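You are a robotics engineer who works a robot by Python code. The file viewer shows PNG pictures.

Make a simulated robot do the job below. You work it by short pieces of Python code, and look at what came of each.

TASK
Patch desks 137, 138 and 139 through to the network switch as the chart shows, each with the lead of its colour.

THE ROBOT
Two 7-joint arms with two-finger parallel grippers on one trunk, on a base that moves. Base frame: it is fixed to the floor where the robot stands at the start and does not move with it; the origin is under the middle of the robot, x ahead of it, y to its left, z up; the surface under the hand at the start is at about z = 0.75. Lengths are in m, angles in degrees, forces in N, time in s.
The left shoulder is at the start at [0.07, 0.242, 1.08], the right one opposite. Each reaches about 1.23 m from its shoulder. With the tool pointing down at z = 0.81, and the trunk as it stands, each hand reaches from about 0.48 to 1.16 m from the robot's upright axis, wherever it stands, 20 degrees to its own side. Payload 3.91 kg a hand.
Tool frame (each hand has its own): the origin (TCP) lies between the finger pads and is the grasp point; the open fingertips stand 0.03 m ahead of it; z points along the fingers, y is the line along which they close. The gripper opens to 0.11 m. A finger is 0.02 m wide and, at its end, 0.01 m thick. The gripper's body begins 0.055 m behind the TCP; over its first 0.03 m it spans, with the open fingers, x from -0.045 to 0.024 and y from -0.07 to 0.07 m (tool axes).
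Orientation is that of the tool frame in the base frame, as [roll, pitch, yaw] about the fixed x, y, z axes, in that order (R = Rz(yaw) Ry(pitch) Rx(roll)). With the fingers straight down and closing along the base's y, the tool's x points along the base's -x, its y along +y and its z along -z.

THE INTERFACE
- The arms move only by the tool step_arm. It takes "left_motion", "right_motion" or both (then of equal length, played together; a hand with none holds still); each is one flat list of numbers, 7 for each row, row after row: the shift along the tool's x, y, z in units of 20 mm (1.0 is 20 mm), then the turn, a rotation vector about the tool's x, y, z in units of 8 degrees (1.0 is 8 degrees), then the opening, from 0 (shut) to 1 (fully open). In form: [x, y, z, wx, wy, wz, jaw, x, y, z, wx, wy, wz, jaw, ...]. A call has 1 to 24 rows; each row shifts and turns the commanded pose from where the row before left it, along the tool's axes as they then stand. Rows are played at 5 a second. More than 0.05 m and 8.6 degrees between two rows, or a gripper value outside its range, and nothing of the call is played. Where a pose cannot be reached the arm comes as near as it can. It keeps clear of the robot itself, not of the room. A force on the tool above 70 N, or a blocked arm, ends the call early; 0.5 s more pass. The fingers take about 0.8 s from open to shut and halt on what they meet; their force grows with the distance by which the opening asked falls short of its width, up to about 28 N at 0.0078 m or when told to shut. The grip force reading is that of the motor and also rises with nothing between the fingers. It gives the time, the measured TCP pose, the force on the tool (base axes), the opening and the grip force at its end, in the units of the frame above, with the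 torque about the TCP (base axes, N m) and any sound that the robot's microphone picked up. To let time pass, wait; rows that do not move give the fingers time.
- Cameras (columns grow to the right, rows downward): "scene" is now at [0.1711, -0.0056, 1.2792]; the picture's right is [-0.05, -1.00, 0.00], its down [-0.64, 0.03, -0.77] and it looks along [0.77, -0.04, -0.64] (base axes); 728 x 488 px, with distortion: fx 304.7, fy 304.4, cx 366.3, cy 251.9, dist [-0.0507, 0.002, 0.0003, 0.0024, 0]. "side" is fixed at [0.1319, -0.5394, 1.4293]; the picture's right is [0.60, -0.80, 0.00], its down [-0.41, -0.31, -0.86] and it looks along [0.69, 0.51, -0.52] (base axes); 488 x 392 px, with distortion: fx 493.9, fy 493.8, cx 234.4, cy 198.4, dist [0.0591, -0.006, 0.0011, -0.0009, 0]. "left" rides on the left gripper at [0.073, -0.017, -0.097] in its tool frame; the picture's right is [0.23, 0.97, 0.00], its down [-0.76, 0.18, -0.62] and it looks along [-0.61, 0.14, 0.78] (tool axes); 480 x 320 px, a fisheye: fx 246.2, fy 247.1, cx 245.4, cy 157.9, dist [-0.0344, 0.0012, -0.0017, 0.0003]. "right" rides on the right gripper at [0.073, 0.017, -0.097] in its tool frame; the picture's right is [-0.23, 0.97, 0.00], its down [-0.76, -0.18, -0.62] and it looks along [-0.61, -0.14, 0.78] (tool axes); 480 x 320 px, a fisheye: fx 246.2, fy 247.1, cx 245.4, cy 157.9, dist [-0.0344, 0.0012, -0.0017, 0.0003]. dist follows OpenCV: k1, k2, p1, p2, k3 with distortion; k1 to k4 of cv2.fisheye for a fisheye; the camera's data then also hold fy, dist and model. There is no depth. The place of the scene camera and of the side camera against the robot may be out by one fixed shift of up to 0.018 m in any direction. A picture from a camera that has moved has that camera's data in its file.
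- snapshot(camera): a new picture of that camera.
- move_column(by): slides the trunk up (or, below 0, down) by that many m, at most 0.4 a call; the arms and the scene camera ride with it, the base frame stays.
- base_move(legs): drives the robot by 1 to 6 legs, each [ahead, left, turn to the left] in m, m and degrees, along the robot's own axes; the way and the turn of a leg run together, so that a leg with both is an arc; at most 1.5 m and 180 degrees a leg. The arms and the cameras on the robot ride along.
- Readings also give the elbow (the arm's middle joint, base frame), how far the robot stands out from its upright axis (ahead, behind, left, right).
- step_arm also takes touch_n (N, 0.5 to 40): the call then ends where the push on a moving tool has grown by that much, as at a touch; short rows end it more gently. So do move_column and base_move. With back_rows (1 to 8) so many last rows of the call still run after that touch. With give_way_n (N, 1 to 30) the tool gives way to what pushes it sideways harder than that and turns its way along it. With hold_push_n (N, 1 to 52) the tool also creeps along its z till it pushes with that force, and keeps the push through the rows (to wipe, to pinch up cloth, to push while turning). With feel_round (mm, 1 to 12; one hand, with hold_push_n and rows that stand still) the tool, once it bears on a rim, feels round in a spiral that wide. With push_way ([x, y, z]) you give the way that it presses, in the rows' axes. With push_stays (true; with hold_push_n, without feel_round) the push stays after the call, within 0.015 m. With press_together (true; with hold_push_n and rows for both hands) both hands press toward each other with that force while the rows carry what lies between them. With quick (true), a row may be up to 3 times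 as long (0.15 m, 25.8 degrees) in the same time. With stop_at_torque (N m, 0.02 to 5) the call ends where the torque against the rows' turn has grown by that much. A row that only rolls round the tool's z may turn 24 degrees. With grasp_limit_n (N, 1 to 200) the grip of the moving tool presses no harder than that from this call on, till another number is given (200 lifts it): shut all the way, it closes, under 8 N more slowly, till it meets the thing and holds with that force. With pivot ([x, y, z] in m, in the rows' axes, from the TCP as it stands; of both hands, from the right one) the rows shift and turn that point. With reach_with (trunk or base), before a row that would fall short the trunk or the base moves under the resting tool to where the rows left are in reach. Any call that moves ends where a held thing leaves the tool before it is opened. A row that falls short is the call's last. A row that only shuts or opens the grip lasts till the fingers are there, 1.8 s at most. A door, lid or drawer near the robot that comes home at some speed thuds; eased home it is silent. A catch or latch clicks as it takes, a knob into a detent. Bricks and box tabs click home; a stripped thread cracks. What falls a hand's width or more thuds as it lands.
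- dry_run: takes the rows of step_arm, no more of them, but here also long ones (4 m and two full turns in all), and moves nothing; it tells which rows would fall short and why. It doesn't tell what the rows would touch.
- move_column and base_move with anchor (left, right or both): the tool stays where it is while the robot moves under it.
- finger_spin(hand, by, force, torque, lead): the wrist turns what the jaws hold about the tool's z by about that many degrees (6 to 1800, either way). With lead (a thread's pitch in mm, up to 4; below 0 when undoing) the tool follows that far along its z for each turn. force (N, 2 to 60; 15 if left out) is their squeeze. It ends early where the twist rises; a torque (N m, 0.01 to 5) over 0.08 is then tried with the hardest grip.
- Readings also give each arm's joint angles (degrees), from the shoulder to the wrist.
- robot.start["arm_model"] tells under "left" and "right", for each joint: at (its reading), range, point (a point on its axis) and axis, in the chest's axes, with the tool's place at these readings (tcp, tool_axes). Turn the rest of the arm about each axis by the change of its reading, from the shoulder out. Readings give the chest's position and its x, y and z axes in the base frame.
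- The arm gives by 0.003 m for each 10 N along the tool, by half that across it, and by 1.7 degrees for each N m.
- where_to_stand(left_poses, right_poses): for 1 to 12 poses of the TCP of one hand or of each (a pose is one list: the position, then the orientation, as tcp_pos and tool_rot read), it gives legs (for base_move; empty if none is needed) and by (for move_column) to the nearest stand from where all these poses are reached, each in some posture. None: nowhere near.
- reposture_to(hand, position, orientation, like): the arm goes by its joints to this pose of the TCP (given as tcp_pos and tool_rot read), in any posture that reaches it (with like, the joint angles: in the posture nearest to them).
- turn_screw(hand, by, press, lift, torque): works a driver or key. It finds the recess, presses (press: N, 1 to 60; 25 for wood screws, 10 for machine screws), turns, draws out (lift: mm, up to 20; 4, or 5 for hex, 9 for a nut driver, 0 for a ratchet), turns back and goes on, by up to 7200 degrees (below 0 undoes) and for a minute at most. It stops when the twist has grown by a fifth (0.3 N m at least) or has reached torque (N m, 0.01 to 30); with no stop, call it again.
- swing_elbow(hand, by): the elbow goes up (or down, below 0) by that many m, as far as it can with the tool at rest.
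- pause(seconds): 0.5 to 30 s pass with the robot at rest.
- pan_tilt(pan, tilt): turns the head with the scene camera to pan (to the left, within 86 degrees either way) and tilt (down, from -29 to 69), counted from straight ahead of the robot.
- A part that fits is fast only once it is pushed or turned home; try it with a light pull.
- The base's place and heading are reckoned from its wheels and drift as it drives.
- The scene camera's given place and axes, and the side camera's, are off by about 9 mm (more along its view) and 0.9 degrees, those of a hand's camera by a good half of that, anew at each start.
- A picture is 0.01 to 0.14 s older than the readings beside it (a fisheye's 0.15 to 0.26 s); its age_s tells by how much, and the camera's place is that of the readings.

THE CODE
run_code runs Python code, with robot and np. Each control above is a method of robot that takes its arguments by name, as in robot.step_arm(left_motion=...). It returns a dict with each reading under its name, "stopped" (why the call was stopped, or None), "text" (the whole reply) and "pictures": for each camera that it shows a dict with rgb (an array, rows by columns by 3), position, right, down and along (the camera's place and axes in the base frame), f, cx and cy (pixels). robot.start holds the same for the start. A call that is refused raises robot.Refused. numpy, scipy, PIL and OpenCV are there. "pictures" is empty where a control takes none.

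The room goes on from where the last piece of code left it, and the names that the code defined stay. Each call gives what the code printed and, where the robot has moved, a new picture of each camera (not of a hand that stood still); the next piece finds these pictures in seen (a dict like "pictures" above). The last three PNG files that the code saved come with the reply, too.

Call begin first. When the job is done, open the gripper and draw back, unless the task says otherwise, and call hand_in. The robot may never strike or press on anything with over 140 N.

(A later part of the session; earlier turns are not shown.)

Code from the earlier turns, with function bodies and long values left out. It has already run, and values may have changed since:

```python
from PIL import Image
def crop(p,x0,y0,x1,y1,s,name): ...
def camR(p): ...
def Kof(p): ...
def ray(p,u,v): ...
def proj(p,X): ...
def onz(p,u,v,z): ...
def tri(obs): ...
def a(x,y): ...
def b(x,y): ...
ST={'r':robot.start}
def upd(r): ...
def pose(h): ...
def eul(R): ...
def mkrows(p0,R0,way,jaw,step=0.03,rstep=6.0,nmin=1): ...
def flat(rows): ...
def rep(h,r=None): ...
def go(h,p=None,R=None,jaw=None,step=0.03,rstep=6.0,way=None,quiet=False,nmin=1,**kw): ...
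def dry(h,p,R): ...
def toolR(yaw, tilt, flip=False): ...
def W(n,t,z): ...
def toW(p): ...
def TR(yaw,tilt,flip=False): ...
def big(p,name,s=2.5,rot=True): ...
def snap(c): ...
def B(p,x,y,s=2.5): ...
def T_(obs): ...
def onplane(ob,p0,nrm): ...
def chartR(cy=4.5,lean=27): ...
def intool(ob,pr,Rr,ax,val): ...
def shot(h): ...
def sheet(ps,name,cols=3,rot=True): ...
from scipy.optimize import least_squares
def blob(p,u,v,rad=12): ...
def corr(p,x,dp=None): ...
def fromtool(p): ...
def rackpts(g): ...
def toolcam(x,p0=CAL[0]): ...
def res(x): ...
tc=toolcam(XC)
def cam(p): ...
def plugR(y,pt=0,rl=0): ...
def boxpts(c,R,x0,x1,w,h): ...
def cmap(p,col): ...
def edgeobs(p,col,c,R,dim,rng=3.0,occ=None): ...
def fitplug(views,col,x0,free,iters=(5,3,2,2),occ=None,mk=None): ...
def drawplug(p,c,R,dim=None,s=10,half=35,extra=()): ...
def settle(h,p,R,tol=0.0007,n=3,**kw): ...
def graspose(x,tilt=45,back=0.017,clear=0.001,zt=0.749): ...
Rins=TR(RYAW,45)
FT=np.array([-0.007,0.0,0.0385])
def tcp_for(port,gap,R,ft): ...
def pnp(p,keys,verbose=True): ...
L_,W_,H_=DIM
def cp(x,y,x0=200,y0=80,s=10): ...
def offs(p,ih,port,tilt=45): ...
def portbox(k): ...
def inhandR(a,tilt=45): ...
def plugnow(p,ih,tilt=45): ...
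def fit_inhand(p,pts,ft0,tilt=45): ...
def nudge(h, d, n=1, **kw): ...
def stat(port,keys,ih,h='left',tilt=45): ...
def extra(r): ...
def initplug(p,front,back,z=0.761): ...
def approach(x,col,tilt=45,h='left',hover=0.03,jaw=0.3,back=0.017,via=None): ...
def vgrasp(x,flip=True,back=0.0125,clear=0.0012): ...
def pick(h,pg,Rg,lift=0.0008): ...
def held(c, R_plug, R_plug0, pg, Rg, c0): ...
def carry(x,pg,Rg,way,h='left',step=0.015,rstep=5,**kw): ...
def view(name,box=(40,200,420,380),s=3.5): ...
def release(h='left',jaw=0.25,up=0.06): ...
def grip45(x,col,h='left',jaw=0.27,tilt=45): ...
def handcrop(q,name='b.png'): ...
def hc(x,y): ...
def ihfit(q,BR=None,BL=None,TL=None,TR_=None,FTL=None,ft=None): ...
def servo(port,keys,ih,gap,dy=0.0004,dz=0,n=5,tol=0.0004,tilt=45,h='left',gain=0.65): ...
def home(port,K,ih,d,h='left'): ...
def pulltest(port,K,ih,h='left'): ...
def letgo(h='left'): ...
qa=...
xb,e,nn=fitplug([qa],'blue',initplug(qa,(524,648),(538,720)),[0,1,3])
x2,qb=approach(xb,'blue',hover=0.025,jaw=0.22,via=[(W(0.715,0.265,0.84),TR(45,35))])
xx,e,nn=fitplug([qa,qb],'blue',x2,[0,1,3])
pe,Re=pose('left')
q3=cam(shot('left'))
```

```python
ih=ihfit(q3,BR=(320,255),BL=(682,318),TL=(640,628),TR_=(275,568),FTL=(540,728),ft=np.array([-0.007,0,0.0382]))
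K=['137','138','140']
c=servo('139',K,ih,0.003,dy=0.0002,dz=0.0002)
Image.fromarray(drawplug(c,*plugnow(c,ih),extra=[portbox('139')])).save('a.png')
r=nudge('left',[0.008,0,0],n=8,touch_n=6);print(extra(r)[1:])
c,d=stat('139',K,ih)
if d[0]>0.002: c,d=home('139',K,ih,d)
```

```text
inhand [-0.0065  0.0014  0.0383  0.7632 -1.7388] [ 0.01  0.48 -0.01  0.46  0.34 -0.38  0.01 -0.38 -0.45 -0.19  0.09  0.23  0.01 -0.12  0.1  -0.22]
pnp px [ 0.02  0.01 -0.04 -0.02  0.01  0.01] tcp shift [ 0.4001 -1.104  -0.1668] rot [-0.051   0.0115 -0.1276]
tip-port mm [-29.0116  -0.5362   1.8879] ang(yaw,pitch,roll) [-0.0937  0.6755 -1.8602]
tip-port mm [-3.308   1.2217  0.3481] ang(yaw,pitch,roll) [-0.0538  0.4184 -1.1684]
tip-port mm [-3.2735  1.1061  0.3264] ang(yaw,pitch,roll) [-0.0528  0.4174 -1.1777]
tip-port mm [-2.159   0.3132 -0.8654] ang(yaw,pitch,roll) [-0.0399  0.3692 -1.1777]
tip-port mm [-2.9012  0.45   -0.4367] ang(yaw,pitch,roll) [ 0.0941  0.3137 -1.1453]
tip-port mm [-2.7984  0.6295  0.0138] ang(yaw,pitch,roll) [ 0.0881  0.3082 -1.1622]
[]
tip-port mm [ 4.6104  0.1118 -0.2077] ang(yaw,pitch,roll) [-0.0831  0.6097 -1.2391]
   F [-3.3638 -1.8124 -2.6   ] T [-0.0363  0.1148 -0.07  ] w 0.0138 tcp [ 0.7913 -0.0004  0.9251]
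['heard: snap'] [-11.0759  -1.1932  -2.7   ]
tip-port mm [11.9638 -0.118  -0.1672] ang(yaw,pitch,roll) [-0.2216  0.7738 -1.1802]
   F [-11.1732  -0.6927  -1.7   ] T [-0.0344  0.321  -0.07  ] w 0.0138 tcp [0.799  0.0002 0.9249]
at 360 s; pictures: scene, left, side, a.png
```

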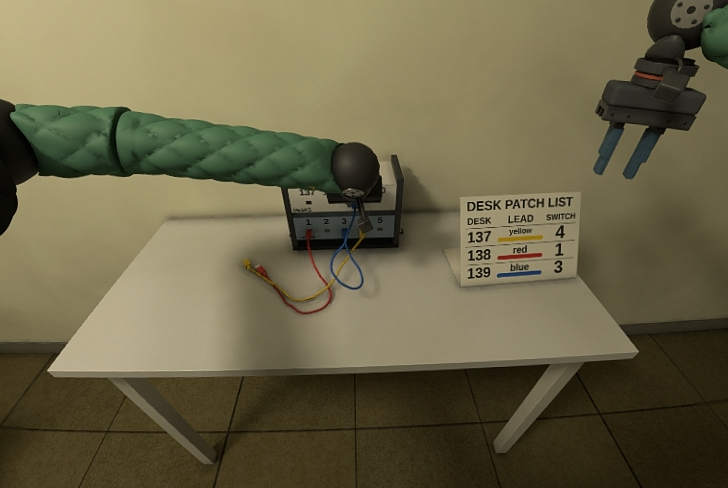

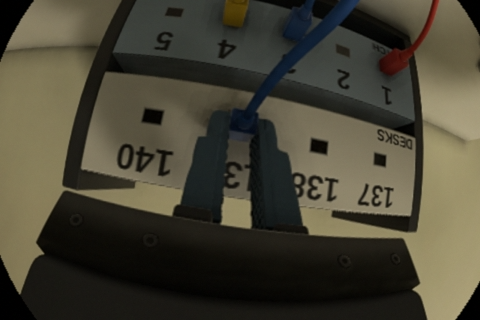

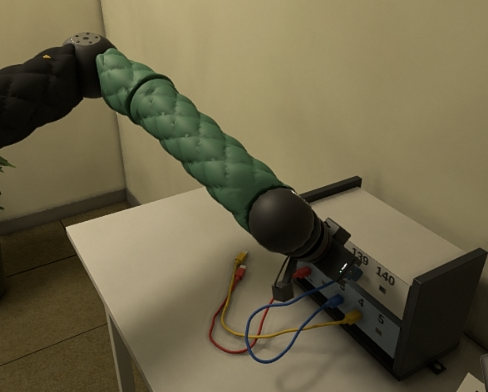

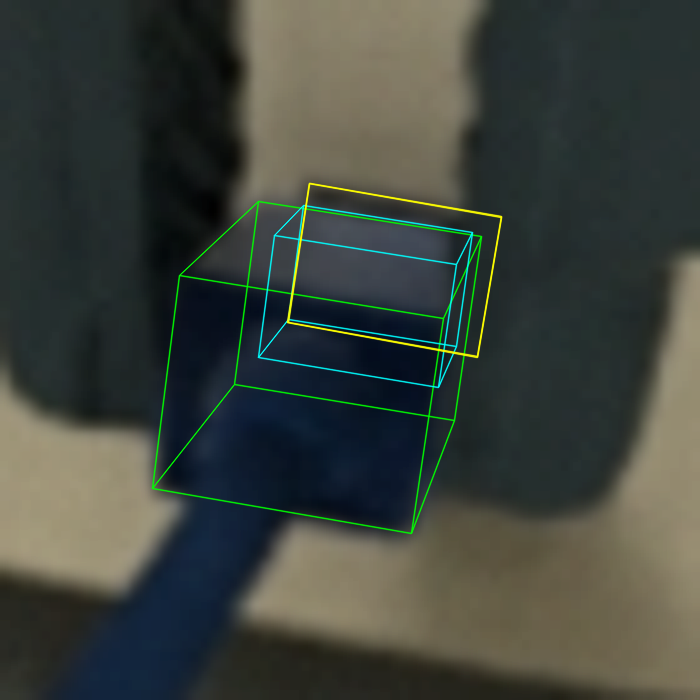

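```python
c,d=pulltest('139',K,ih)
if d[0]>0.0105:
    letgo()
    r=go('left',way=[(W(0.72,0.14,0.98),TR(5,35)),(W(0.765,0.28,0.85),TR(25,10))],jaw=0.5)
    qa=cam(shot('left'));big(qa,'a.png');view('b.png')
```

```text
[]
tip-port mm [12.0659 -0.1112 -0.1762] ang(yaw,pitch,roll) [-0.0548  0.3672 -1.1921]
   F [-3.7695 -0.0332  0.    ] T [-0.0102  0.1039 -0.04  ] w 0.0138 tcp [0.7987 0.0003 0.9246]
[]
tip-port mm [12.0268 -0.0764 -0.1799] ang(yaw,pitch,roll) [-0.2092  0.0398 -1.331 ]
   F [ 4.939  -4.1348 -0.1   ] T [-0.0899 -0.1234 -0.22  ] w 0.0138 tcp [ 0.7986 -0.0005  0.9249]
tip-port mm [11.9427 -0.043  -0.1785] ang(yaw,pitch,roll) [-0.1225  0.147  -1.246 ]
   F [ 1.1624 -1.2525  1.4   ] T [-0.0028 -0.0984 -0.07  ] w 0.0138 tcp [ 0.7987 -0.0006  0.925 ]
[]
left t 368.9 p [0.8129, -0.0422, 0.848] rot [-179.8, 10.0, -178.2] F [-0.6, 0.0, 0.1] T [0.02, 0.01, 0.01] w 0.0549 gf 0.2 stop None
  err mm [-0.4642  3.2273 -2.    ] deg [-0.1969 -0.006   0.0653]
at 369 s; pictures: scene, left, side, a.png, b.png
```

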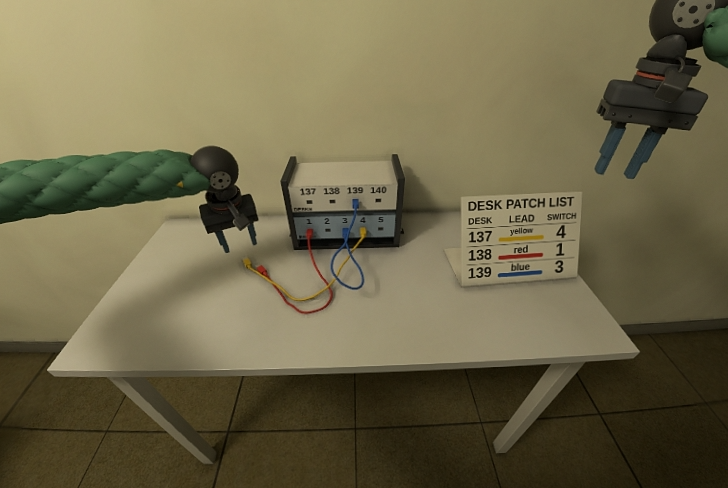

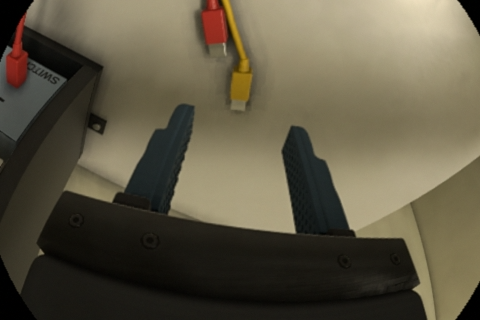

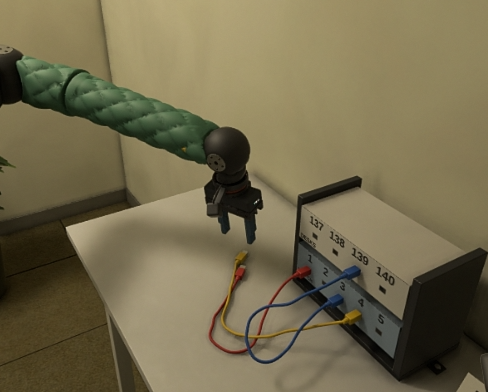

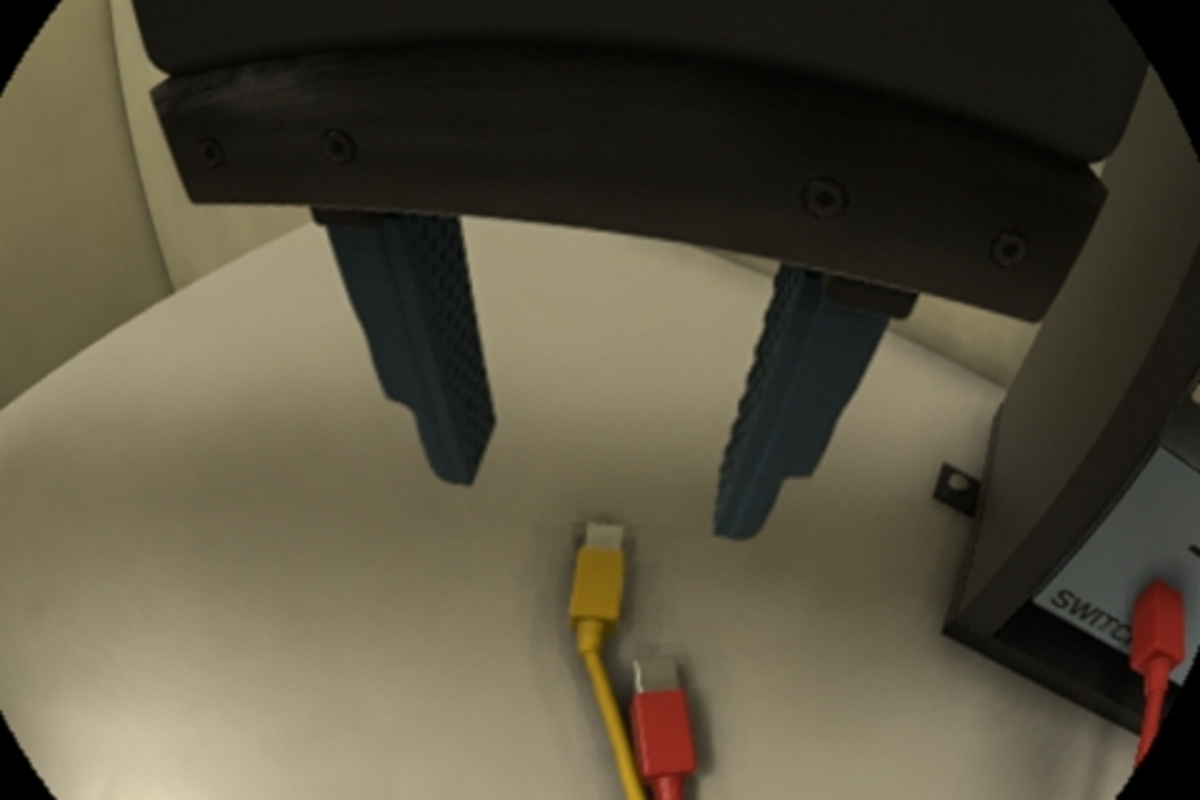

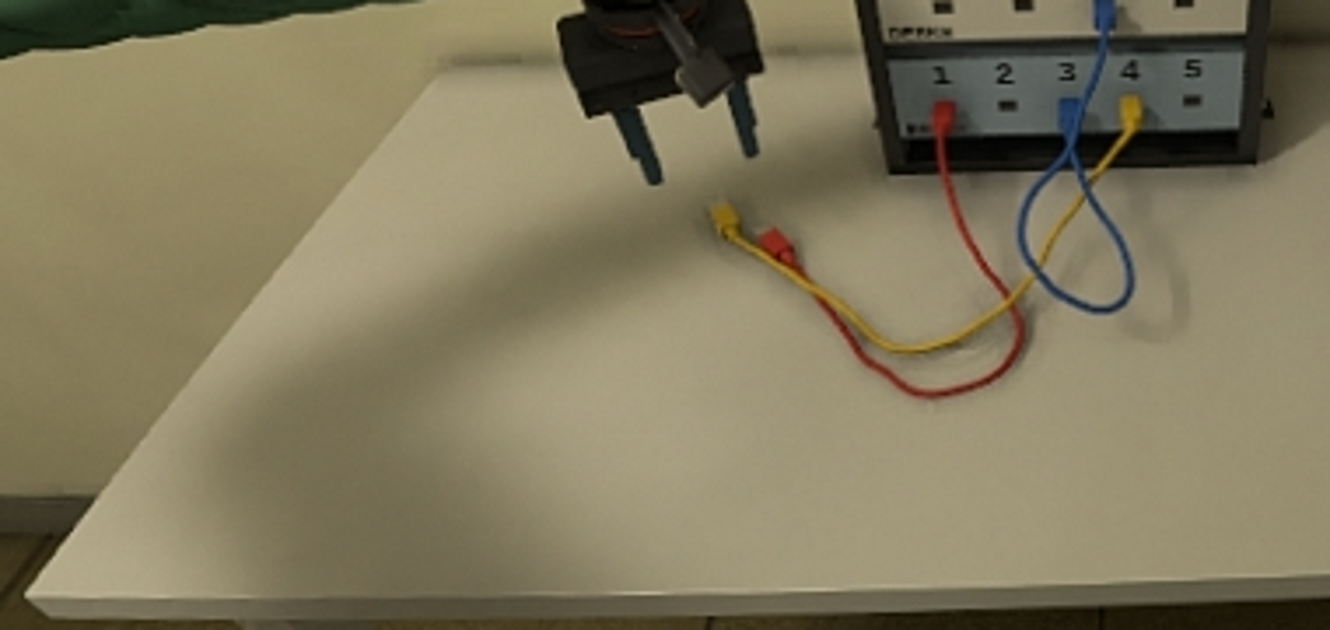

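```python
x0=initplug(qa,(601,549),(594,615));print(np.array(x0))
xy,e,nn=fitplug([qa],'yellow',x0,[0,1,3],iters=(2,2));print(xy,e,nn)
Image.fromarray(drawplug(qa,W(*xy[:3]),plugR(*xy[3:6]),s=8)).save('b.png')
x2,qb=approach(xy,'yellow',hover=0.025,jaw=0.24,via=[(W(0.76,0.275,0.84),TR(27,35))])
```

```text
[ 0.7851  0.2945  0.7555 32.0398  0.      0.      0.025   0.0143  0.012 ]
[ 0.7853  0.2928  0.7555 29.3254  0.      0.      0.025   0.0143  0.012 ] 0.6676195095319678 [40]
at [ 1.822  -1.1945 25.8157] [95.2, 50.7, -113.4, 120.1, -142.4, 82.9, -70.4]
refit [ 0.7918  0.2984  0.7555 29.2187  0.      0.      0.025   0.0143  0.012 ] 0.6139956964870537 [39]
at 373 s; pictures: scene, left, side, b.png, a.png
```

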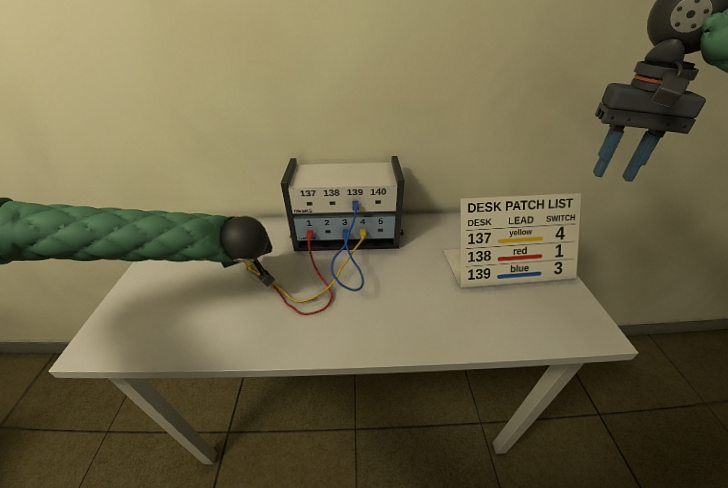

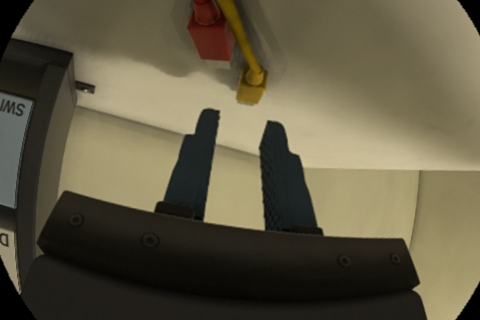

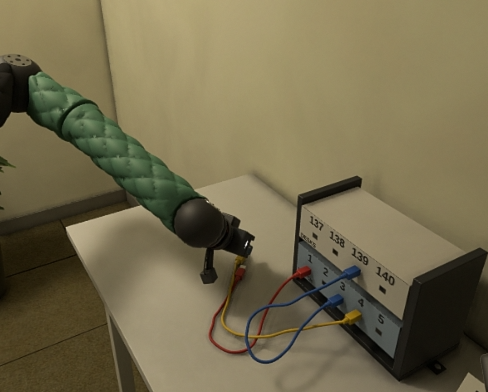

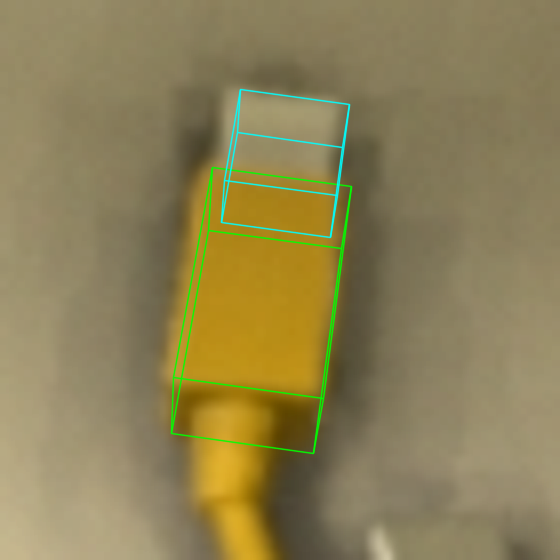

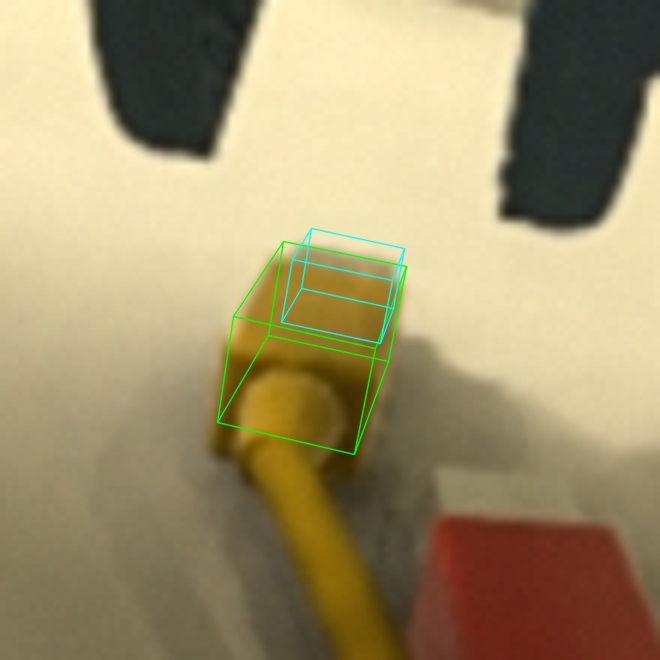

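```python
def D_(p,x,px,py,s,half):
    ctr=proj(p,W(*x[:3])+plugR(*x[3:6])@np.array([-0.008,0,0]))[0];x0,y0=int(ctr[0])-half,int(ctr[1])-half
    return (p,x0+(2*half*s-px)/s-0.5,y0+(2*half*s-py)/s-0.5)
CN={'BTL':(-L_,W_/2,H_/2),'BTR':(-L_,-W_/2,H_/2),'BBL':(-L_,W_/2,-H_/2),'BBR':(-L_,-W_/2,-H_/2),'FTL':(0,W_/2,H_/2),'FTR':(0,-W_/2,H_/2)}
def cornerfit(obs,x0,free):
    x=np.array(x0,float)
    def rs(z):
        y=x.copy();y[free]=z
        return np.concatenate([proj(p,W(*y[:3])+plugR(*y[3:6])@np.array(CN[k]))[0]-[u,v] for k,(p,u,v) in obs])
    s=least_squares(rs,x[free],x_scale=np.array([1e-3]*3+[1.]*3)[free]);x[free]=s.x;print(x[:6],np.round(s.fun,1));return x
obs=[(k,D_(qb,x2,*v,6,55)) for k,v in {'BTL':(222,345),'BTR':(372,378),'BBR':(355,485),'BBL':(208,452),'FTL':(278,250),'FTR':(402,278)}.items()]
obs+=[(k,D_(qa,xy,*v,8,35)) for k,v in {'FTL':(205,165),'FTR':(348,183),'BTR':(325,400),'BTL':(172,382)}.items()]
xf=cornerfit(obs,xy,[0,1,2,3,4,5]);xx=cornerfit(obs,xy,[0,1,3])
```

```text
[ 0.7841  0.2932  0.7577 30.2704 -2.3191  0.493 ] [-0.4  0.2 -0.7  0.1  0.1 -0.3  0.  -0.2  0.2 -0.1 -0.8  0.   0.2  0.2  0.5  0.1  0.9 -0.2  0.6  0.1]
[ 0.7855  0.2941  0.7555 30.1303  0.      0.    ] [-0.5 -0.5 -0.5 -0.3  0.2 -0.8 -0.1 -0.9  0.4 -2.3 -0.3 -2.   0.2  0.5  0.7  0.6  1.   1.3  0.5  1.4]
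at 373 s; pictures: none, as the robot has not moved
```

```python
xx[:2]=[0.7845,0.2935]
q,q2,ft=grip45(xx,'yellow',jaw=0.23)
if 0.0132<ST['r']['left_width']<0.0146:
    pe,Re=pose('left')
    r=go('left',way=[(pe+[0,0,0.03],Re),(W(0.745,0.25,0.90),TR(20,45)),(W(0.75,0.17,0.945),TR(5,45)),(tcp_for('137',0.03,Rins,FT),Rins)],step=0.015,rstep=4)
    q3=cam(shot('left'));big(q3,'a.png');handcrop(q3)
```

```text
settle 1 err [ 0.9609 -0.1903  0.3157] [ 0.4554 -0.0834  0.1241] F [ 0.1046  0.2628 -0.4   ]
touch True [ 1.6729 -1.8435 -1.8843]
front in tool (prior) [-0.0064  0.0024  0.0368]
left t 378.7 p [0.8062, -0.0447, 0.7788] rot [-179.5, 44.8, -172.8] F [-0.3, -0.8, 0.0] T [0.01, -0.01, 0.01] w 0.0139 gf 27.5 stop None
left t 383.5 p [0.7394, -0.1954, 0.9217] rot [179.5, 44.8, 157.3] F [0.4, 0.4, -1.4] T [0.01, -0.01, -0.03] w 0.0139 gf 27.9 stop None
  err mm [ 0.6747  0.0042 -3.4341] deg [ 0.4037  0.0492 -0.0409]
at 384 s; pictures: scene, left, side, g.png, a.png, b.png
```

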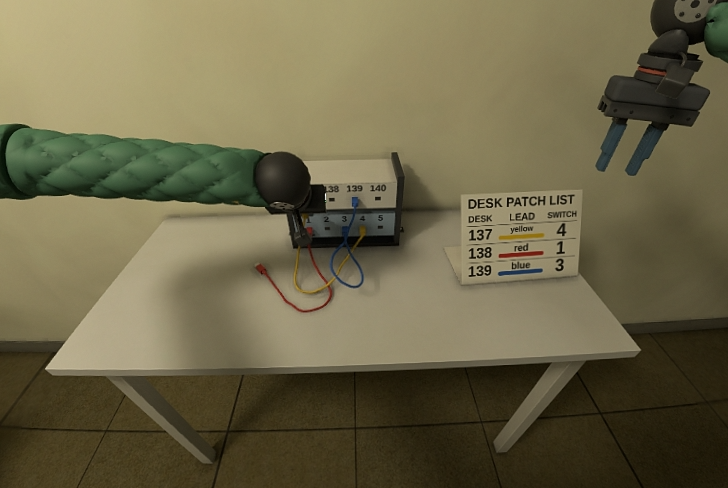

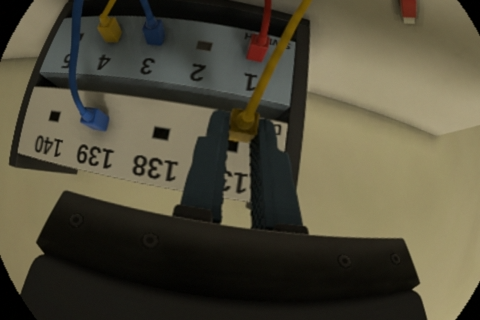

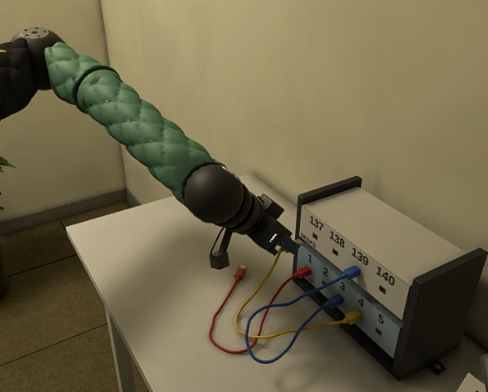

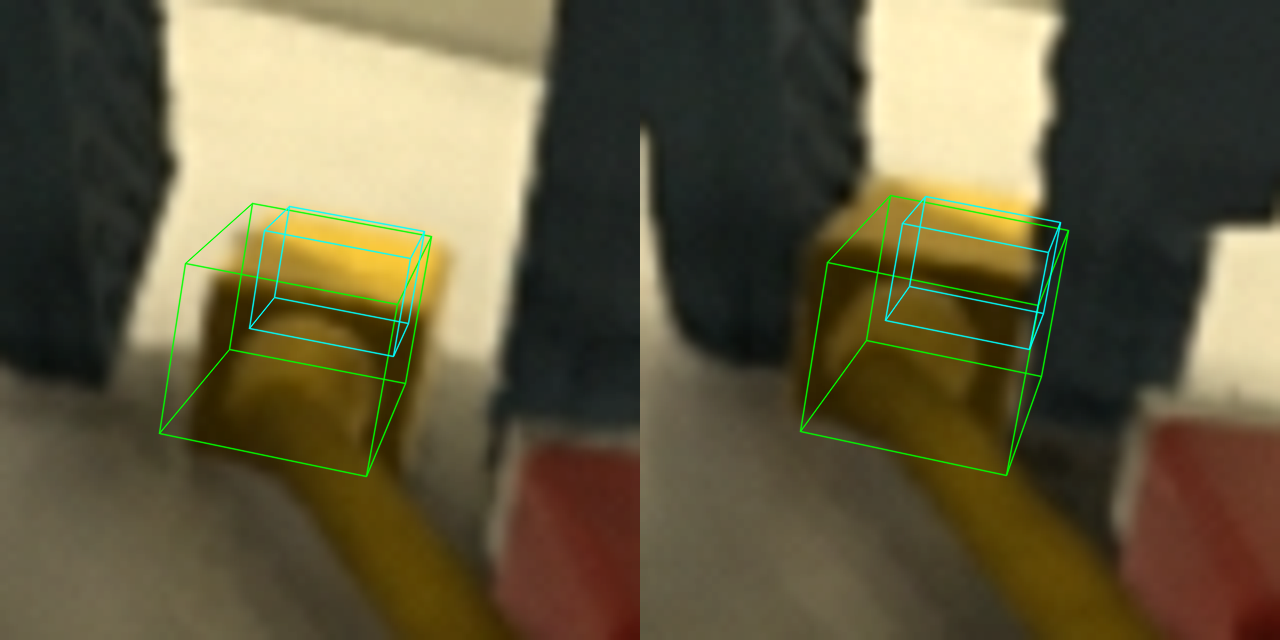

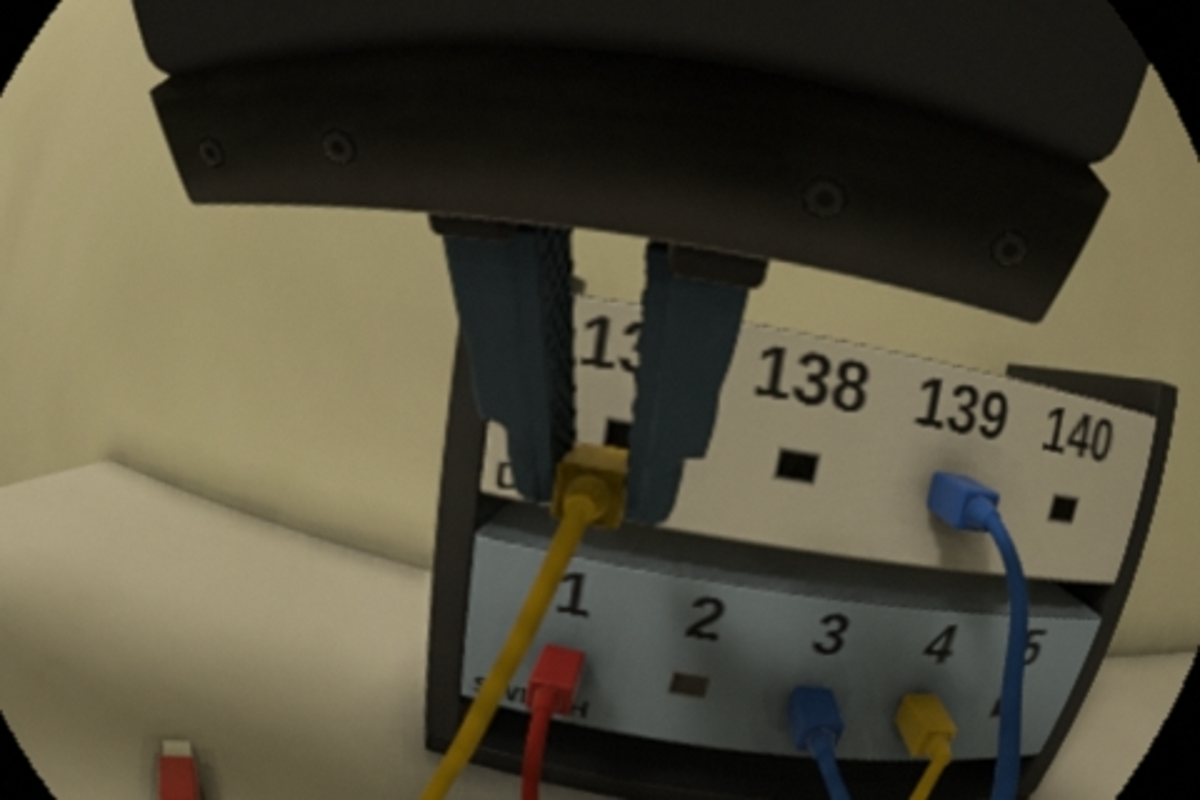

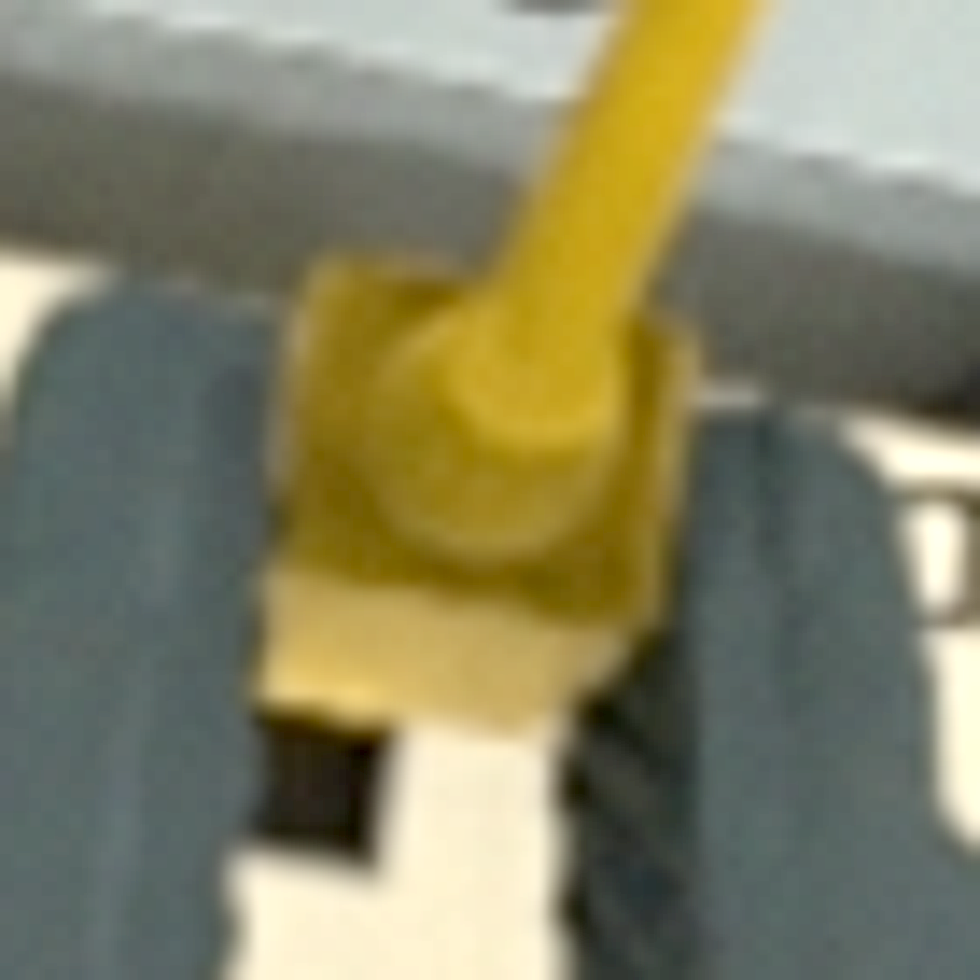

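```python
ih=ihfit(q3,BR=(315,245),BL=(700,318),TL=(655,635),TR_=(272,572),FTL=(545,742),ft=np.array([-0.0068,0,0.0374]))
K=['138','140','2']
c=servo('137',K,ih,0.003,dy=0.0002,dz=0.0)
Image.fromarray(drawplug(c,*plugnow(c,ih),extra=[portbox('137')])).save('a.png')
r=nudge('left',[0.008,0,0],n=8,touch_n=6);print(extra(r)[1:])
c,d=stat('137',K,ih)
if d[0]>0.002: c,d=home('137',K,ih,d)
```

```text
inhand [-0.0063  0.0015  0.0372 -0.0951 -1.4396] [ 0.79  1.15 -0.73  0.59 -0.22 -0.69  0.55 -0.65 -0.52 -0.41  0.09  0.26 -0.04 -0.44 -0.01 -0.18]
pnp px [-0.13 -0.09  0.    0.09  0.14  0.03] tcp shift [-0.5781 -0.2573  0.9688] rot [ 0.1172 -0.1893  0.062 ]
tip-port mm [-31.3176   1.4739  -2.1542] ang(yaw,pitch,roll) [-0.0497 -0.1869 -1.0421]
tip-port mm [-3.6131 -0.0069  1.6977] ang(yaw,pitch,roll) [-0.0735 -0.0773 -1.1084]
tip-port mm [-3.5035  0.1684  1.2284] ang(yaw,pitch,roll) [-0.071  -0.0484 -1.094 ]
tip-port mm [-2.148  -0.5772  0.1659] ang(yaw,pitch,roll) [-0.1229 -0.0751 -1.1313]
tip-port mm [-2.1398 -0.4457 -0.2547] ang(yaw,pitch,roll) [-0.0955 -0.0803 -1.1226]
tip-port mm [-3.0832 -0.1687  0.3977] ang(yaw,pitch,roll) [-0.1186 -0.0475 -1.1215]
[]
tip-port mm [ 3.0647  0.1265 -0.1972] ang(yaw,pitch,roll) [-0.083  -0.0859 -1.1293]
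   F [-4.0731  0.7069  0.8   ] T [0.0126 0.0484 0.01  ] w 0.0139 tcp [0.7898 0.1115 0.9241]
['heard: snap'] [-14.6983   3.1574   2.4   ]
tip-port mm [12.0108 -0.036  -0.2609] ang(yaw,pitch,roll) [ 0.0166  0.1969 -1.0231]
   F [-15.8299   3.0175   2.7   ] T [0.0911 0.1995 0.13  ] w 0.0139 tcp [0.7994 0.1103 0.9244]
at 397 s; pictures: scene, left, side, a.png
```

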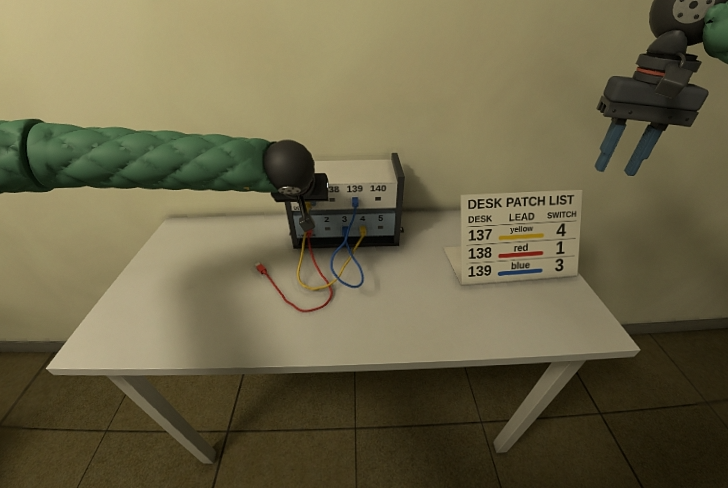

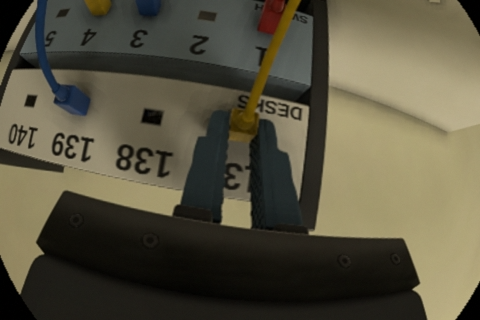

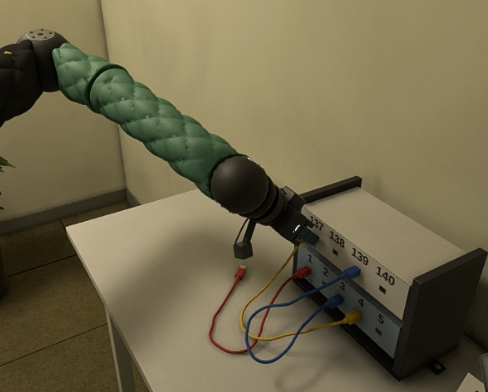

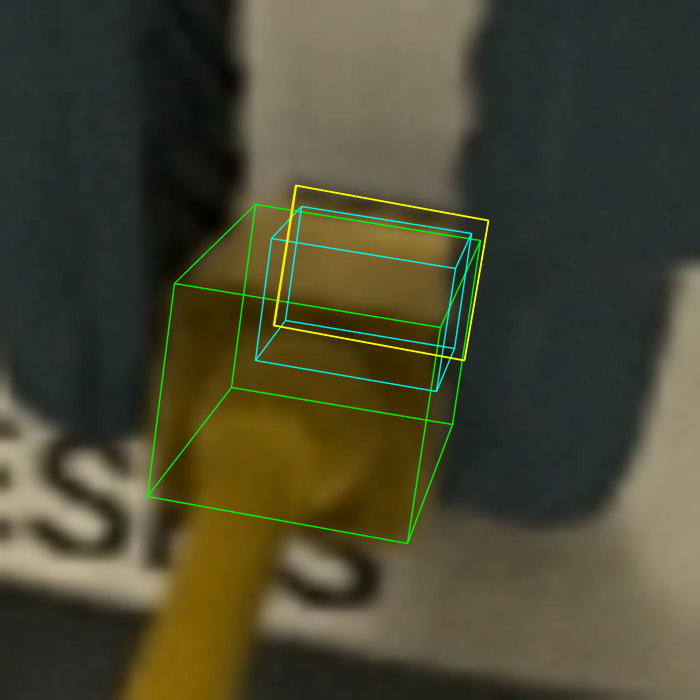

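```python
c,d=pulltest('137',K,ih)
if d[0]>0.0105:
    letgo()
    r=go('left',way=[(W(0.73,0.22,0.98),TR(5,35)),(W(0.735,0.255,0.85),TR(20,10))],jaw=0.5)
    qa=cam(shot('left'));big(qa,'a.png');view('b.png',box=(220,170,420,330),s=6)
```

```text
[]
tip-port mm [12.0189 -0.0593 -0.2182] ang(yaw,pitch,roll) [-0.1945  0.0492 -1.1207]
   F [-6.6161 -1.5253 -1.    ] T [-0.0014  0.1615 -0.03  ] w 0.0139 tcp [0.7994 0.1105 0.9243]
[]
tip-port mm [12.0659 -0.1001 -0.177 ] ang(yaw,pitch,roll) [-0.1369 -0.2222 -1.1607]
   F [-0.4626 -0.1898  0.8   ] T [-0.0256 -0.0429 -0.02  ] w 0.0139 tcp [0.7993 0.1105 0.9241]
[]
tip-port mm [11.934  -0.0366 -0.1212] ang(yaw,pitch,roll) [-0.1042 -0.5399 -1.2072]
   F [ 5.4205 -1.8836  1.2   ] T [-0.0263 -0.1729 -0.06  ] w 0.0139 tcp [0.7991 0.1105 0.9239]
tip-port mm [11.8863 -0.0281 -0.0969] ang(yaw,pitch,roll) [-0.117  -0.551  -1.2001]
   F [ 5.5676 -1.7151  1.4   ] T [-0.0427 -0.2121 -0.05  ] w 0.0139 tcp [0.7991 0.1105 0.9239]
[]
left t 405.7 p [0.7799, -0.0543, 0.8504] rot [-179.7, 10.2, 177.0] F [0.0, -0.2, -0.7] T [0.01, 0.0, -0.03] w 0.055 gf 0.1 stop None
  err mm [3.9778 2.2221 0.4   ] deg [-0.3059 -0.1835  0.2474]
at 406 s; pictures: scene, left, side, a.png, b.png
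```

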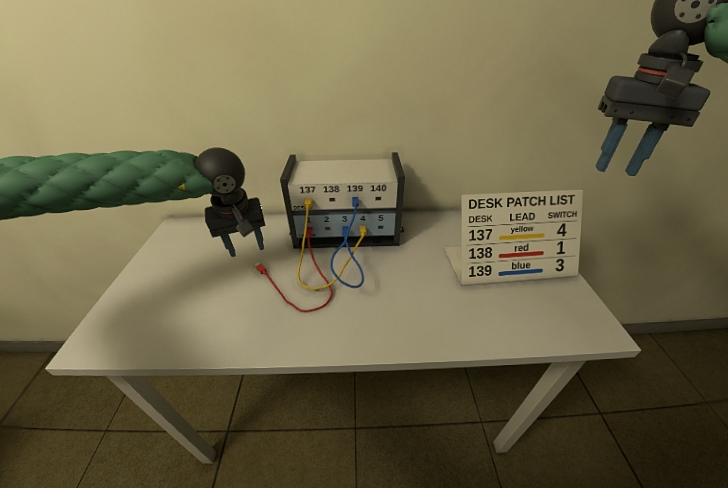

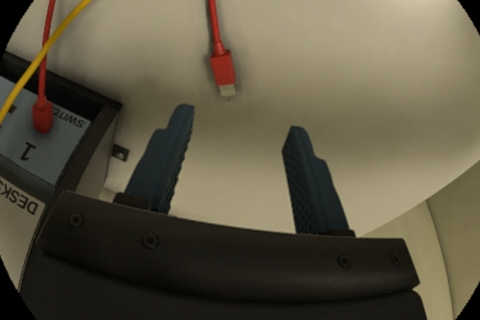

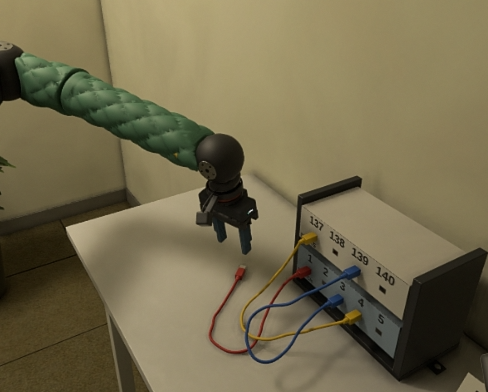

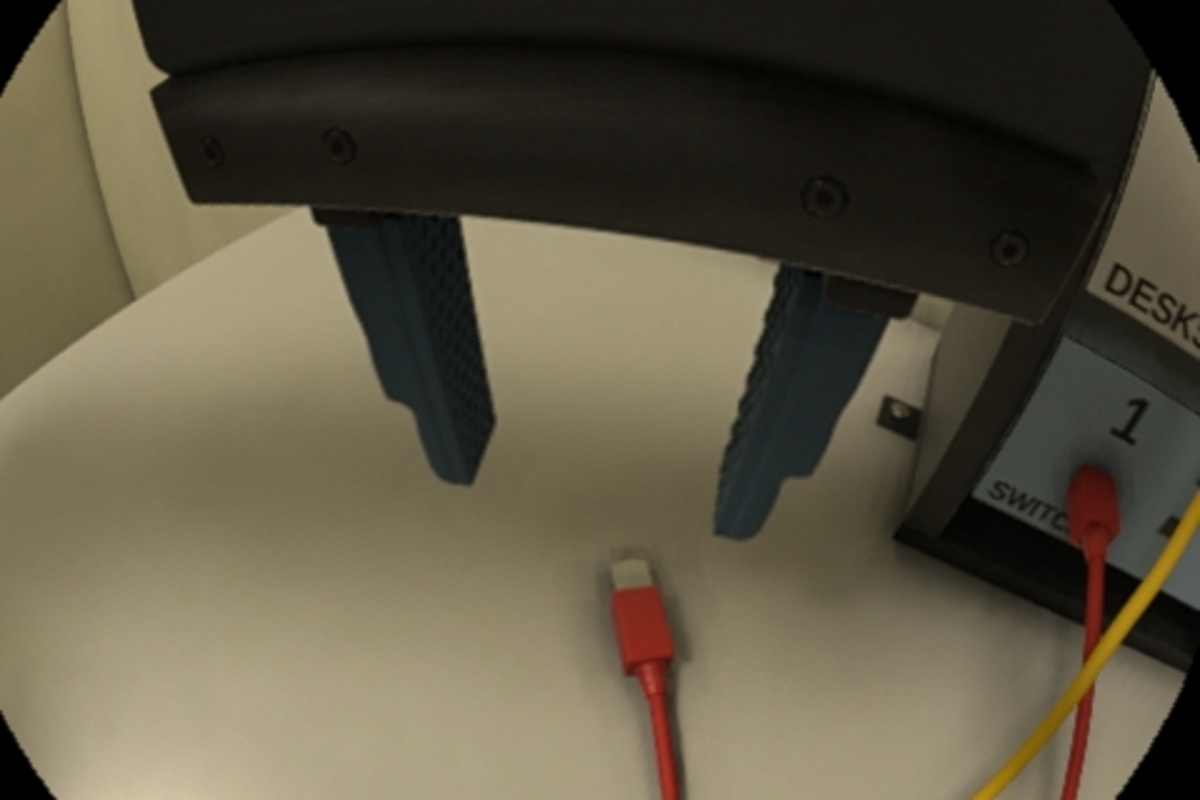

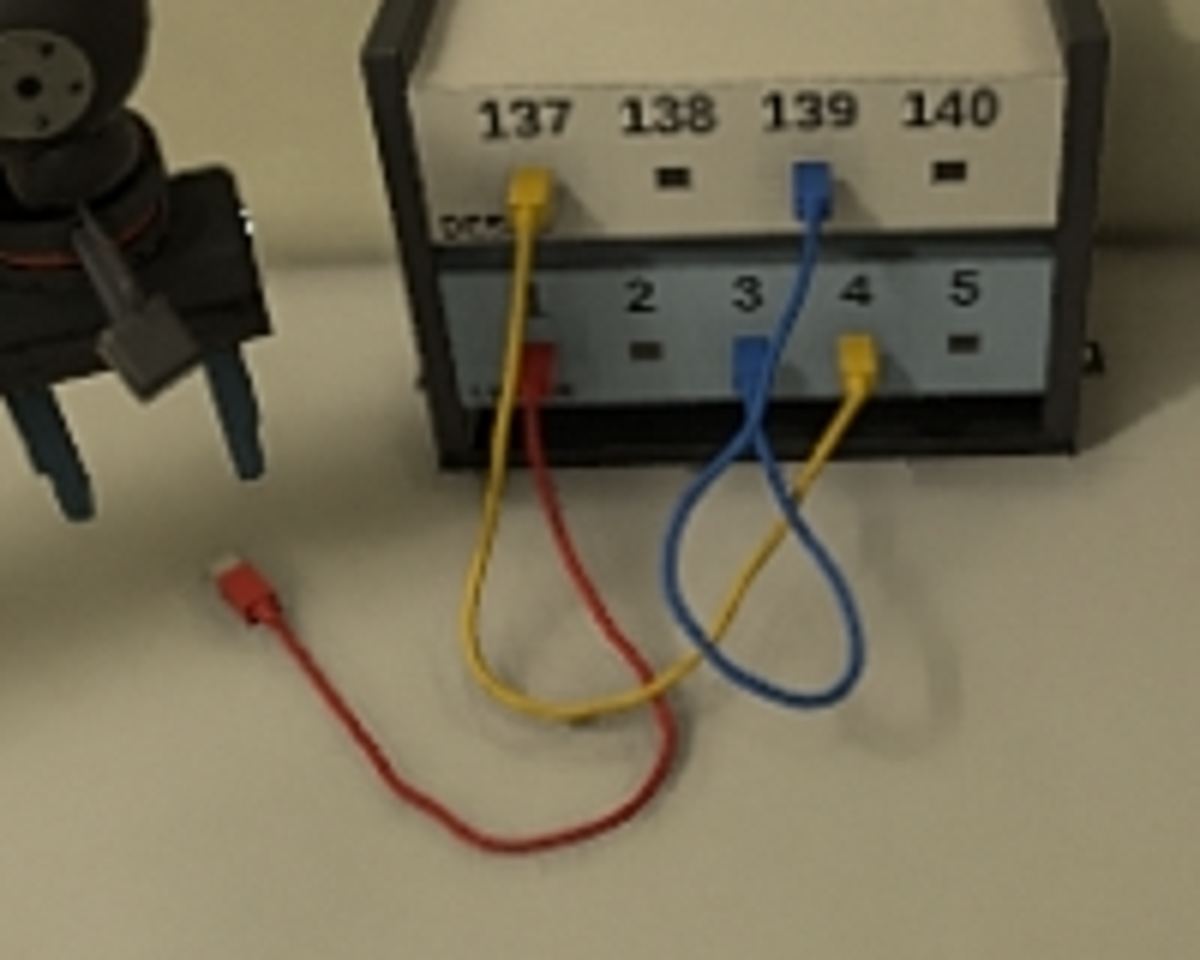

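```python
xr,e,nn=fitplug([qa],'red',initplug(qa,(635,589),(648,657)),[0,1,3],iters=(2,2));print(xr,e,nn)
pg,Rg=vgrasp(xr,flip=False);r=go('left',pg+[0,0,0.022],Rg,jaw=0.28,quiet=True);pick('left',pg,Rg)
r=carry(xr,pg,Rg,[(xr[0],xr[1],0.775,xr[3],0),(0.735,0.245,0.775,5,0),(0.735,0.245,0.765,5,0)]);release(up=0.04)
r=go('left',W(0.715,0.245,0.84),TR(10,15),jaw=0.4)
qa=cam(shot('left'));big(qa,'a.png')
```

```text
[ 0.7555  0.2517  0.7555 42.4608  0.      0.      0.025   0.0143  0.012 ] 0.474741682504991 [39]
settle 1 err [-0.2994 -0.8703 -0.2   ] [-0.2887 -0.1291  0.1395] F [ 0.3546 -0.065   0.    ]
touch True [ 0.0821 -1.2505 -1.3   ]
left t 412.2 p [0.7818, -0.0719, 0.7799] rot [-179.9, -0.2, -160.7] F [0.6, 0.7, 0.2] T [-0.01, 0.0, -0.01] w 0.014 gf 27.9 stop None
left t 414.8 p [0.7588, -0.0631, 0.7901] rot [179.6, 0.2, 161.8] F [-0.2, 0.4, -0.3] T [0.01, -0.02, 0.05] w 0.014 gf 27.5 stop None
  err mm [-1.2989 -1.3183 -0.1   ] deg [ 0.3172 -0.3152  0.1007]
down True [0.7222 0.2448 0.7804]
left t 420.1 p [0.7545, -0.0558, 0.8415] rot [-179.7, 15.3, 166.7] F [0.9, 0.3, -0.1] T [0.0, 0.01, -0.02] w 0.044 gf 0.1 stop None
  err mm [0.9022 1.9957 1.5   ] deg [-0.3508 -0.2253 -0.0784]
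at 421 s; pictures: scene, left, side, a.png
```

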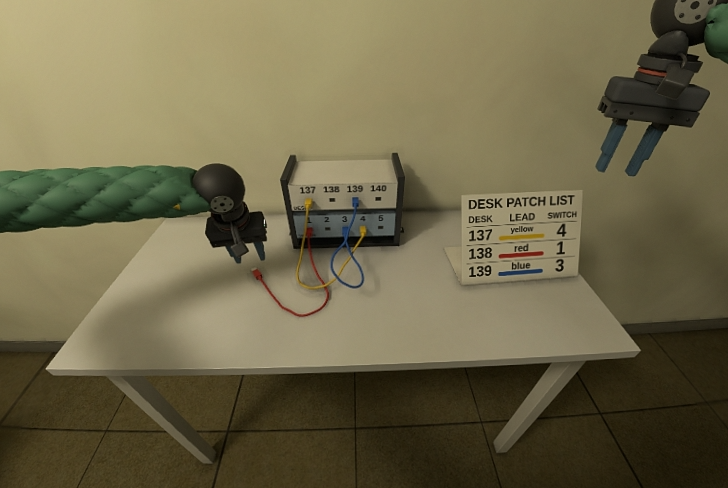

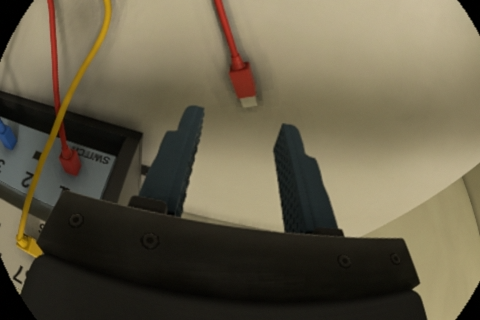

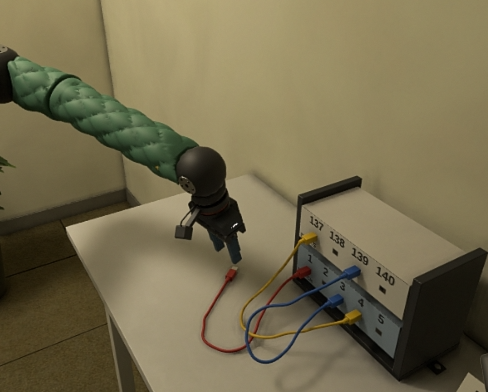

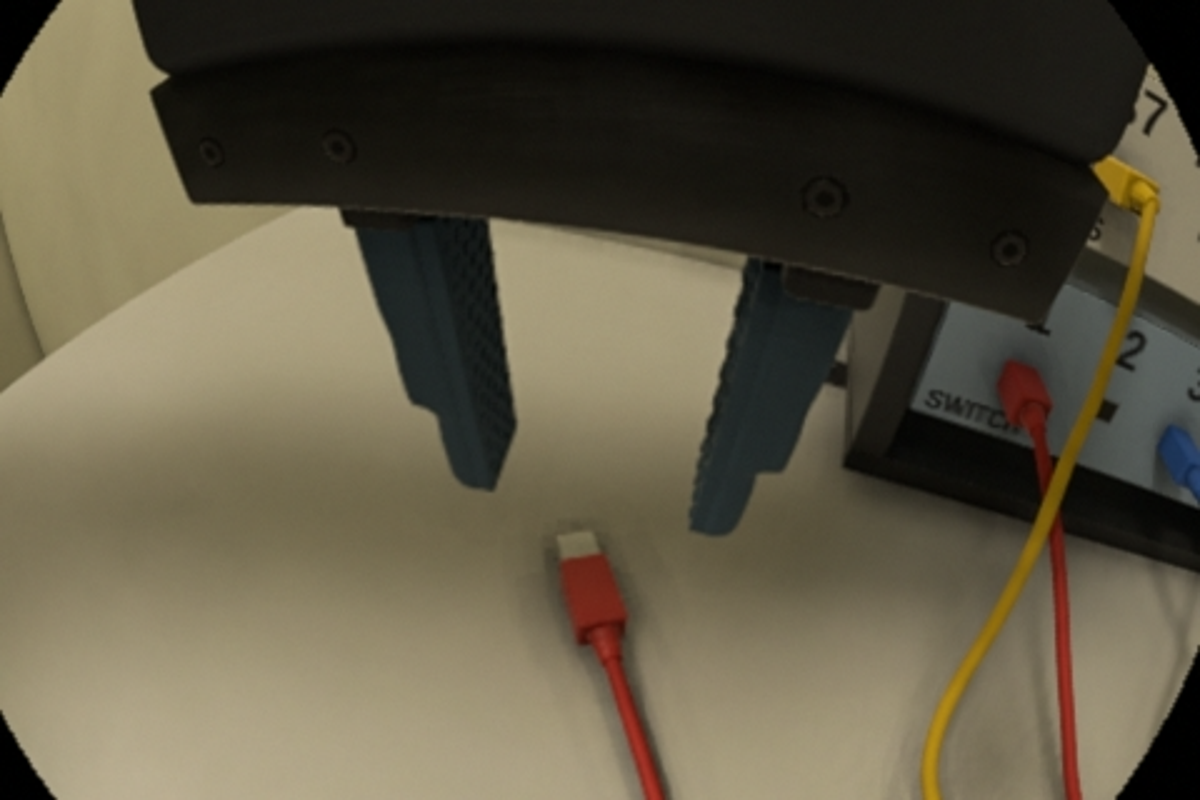

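```python
xr,e,nn=fitplug([qa],'red',initplug(qa,(582,558),(601,625)),[0,1,3],iters=(2,2));print(xr,e,nn)
print('yellow',T_([B(qa,932,750),(seen['side'],241,315)]),T_([B(qa,1000,625),(seen['side'],262,286)]))
for dy in (0,-7):
    y=xr.copy();y[3]+=dy;pg,Rg=graspose(y);print(toW(pg+Rg@tc['position']),toW(pg+Rg@np.array([0.024,-0.056,-0.055])),toW(pg+Rg@np.array([-0.045,-0.06,-0.07])))
```

```text
[ 0.7378  0.257   0.7555 36.7715  0.      0.      0.025   0.0143  0.012 ] 0.5162034274869597 [44]
yellow (array([0.6926, 0.141 , 0.7674]), array([8.8519, 8.8519])) (array([0.7254, 0.1411, 0.8091]), array([6.5128, 6.5128]))
[0.6248 0.1562 0.7922] [0.7016 0.16   0.8002] [0.7346 0.1797 0.8596]
[0.6134 0.1707 0.7922] [0.6901 0.1652 0.8002] [0.7252 0.1806 0.8596]
at 421 s; pictures: none, as the robot has not moved
```

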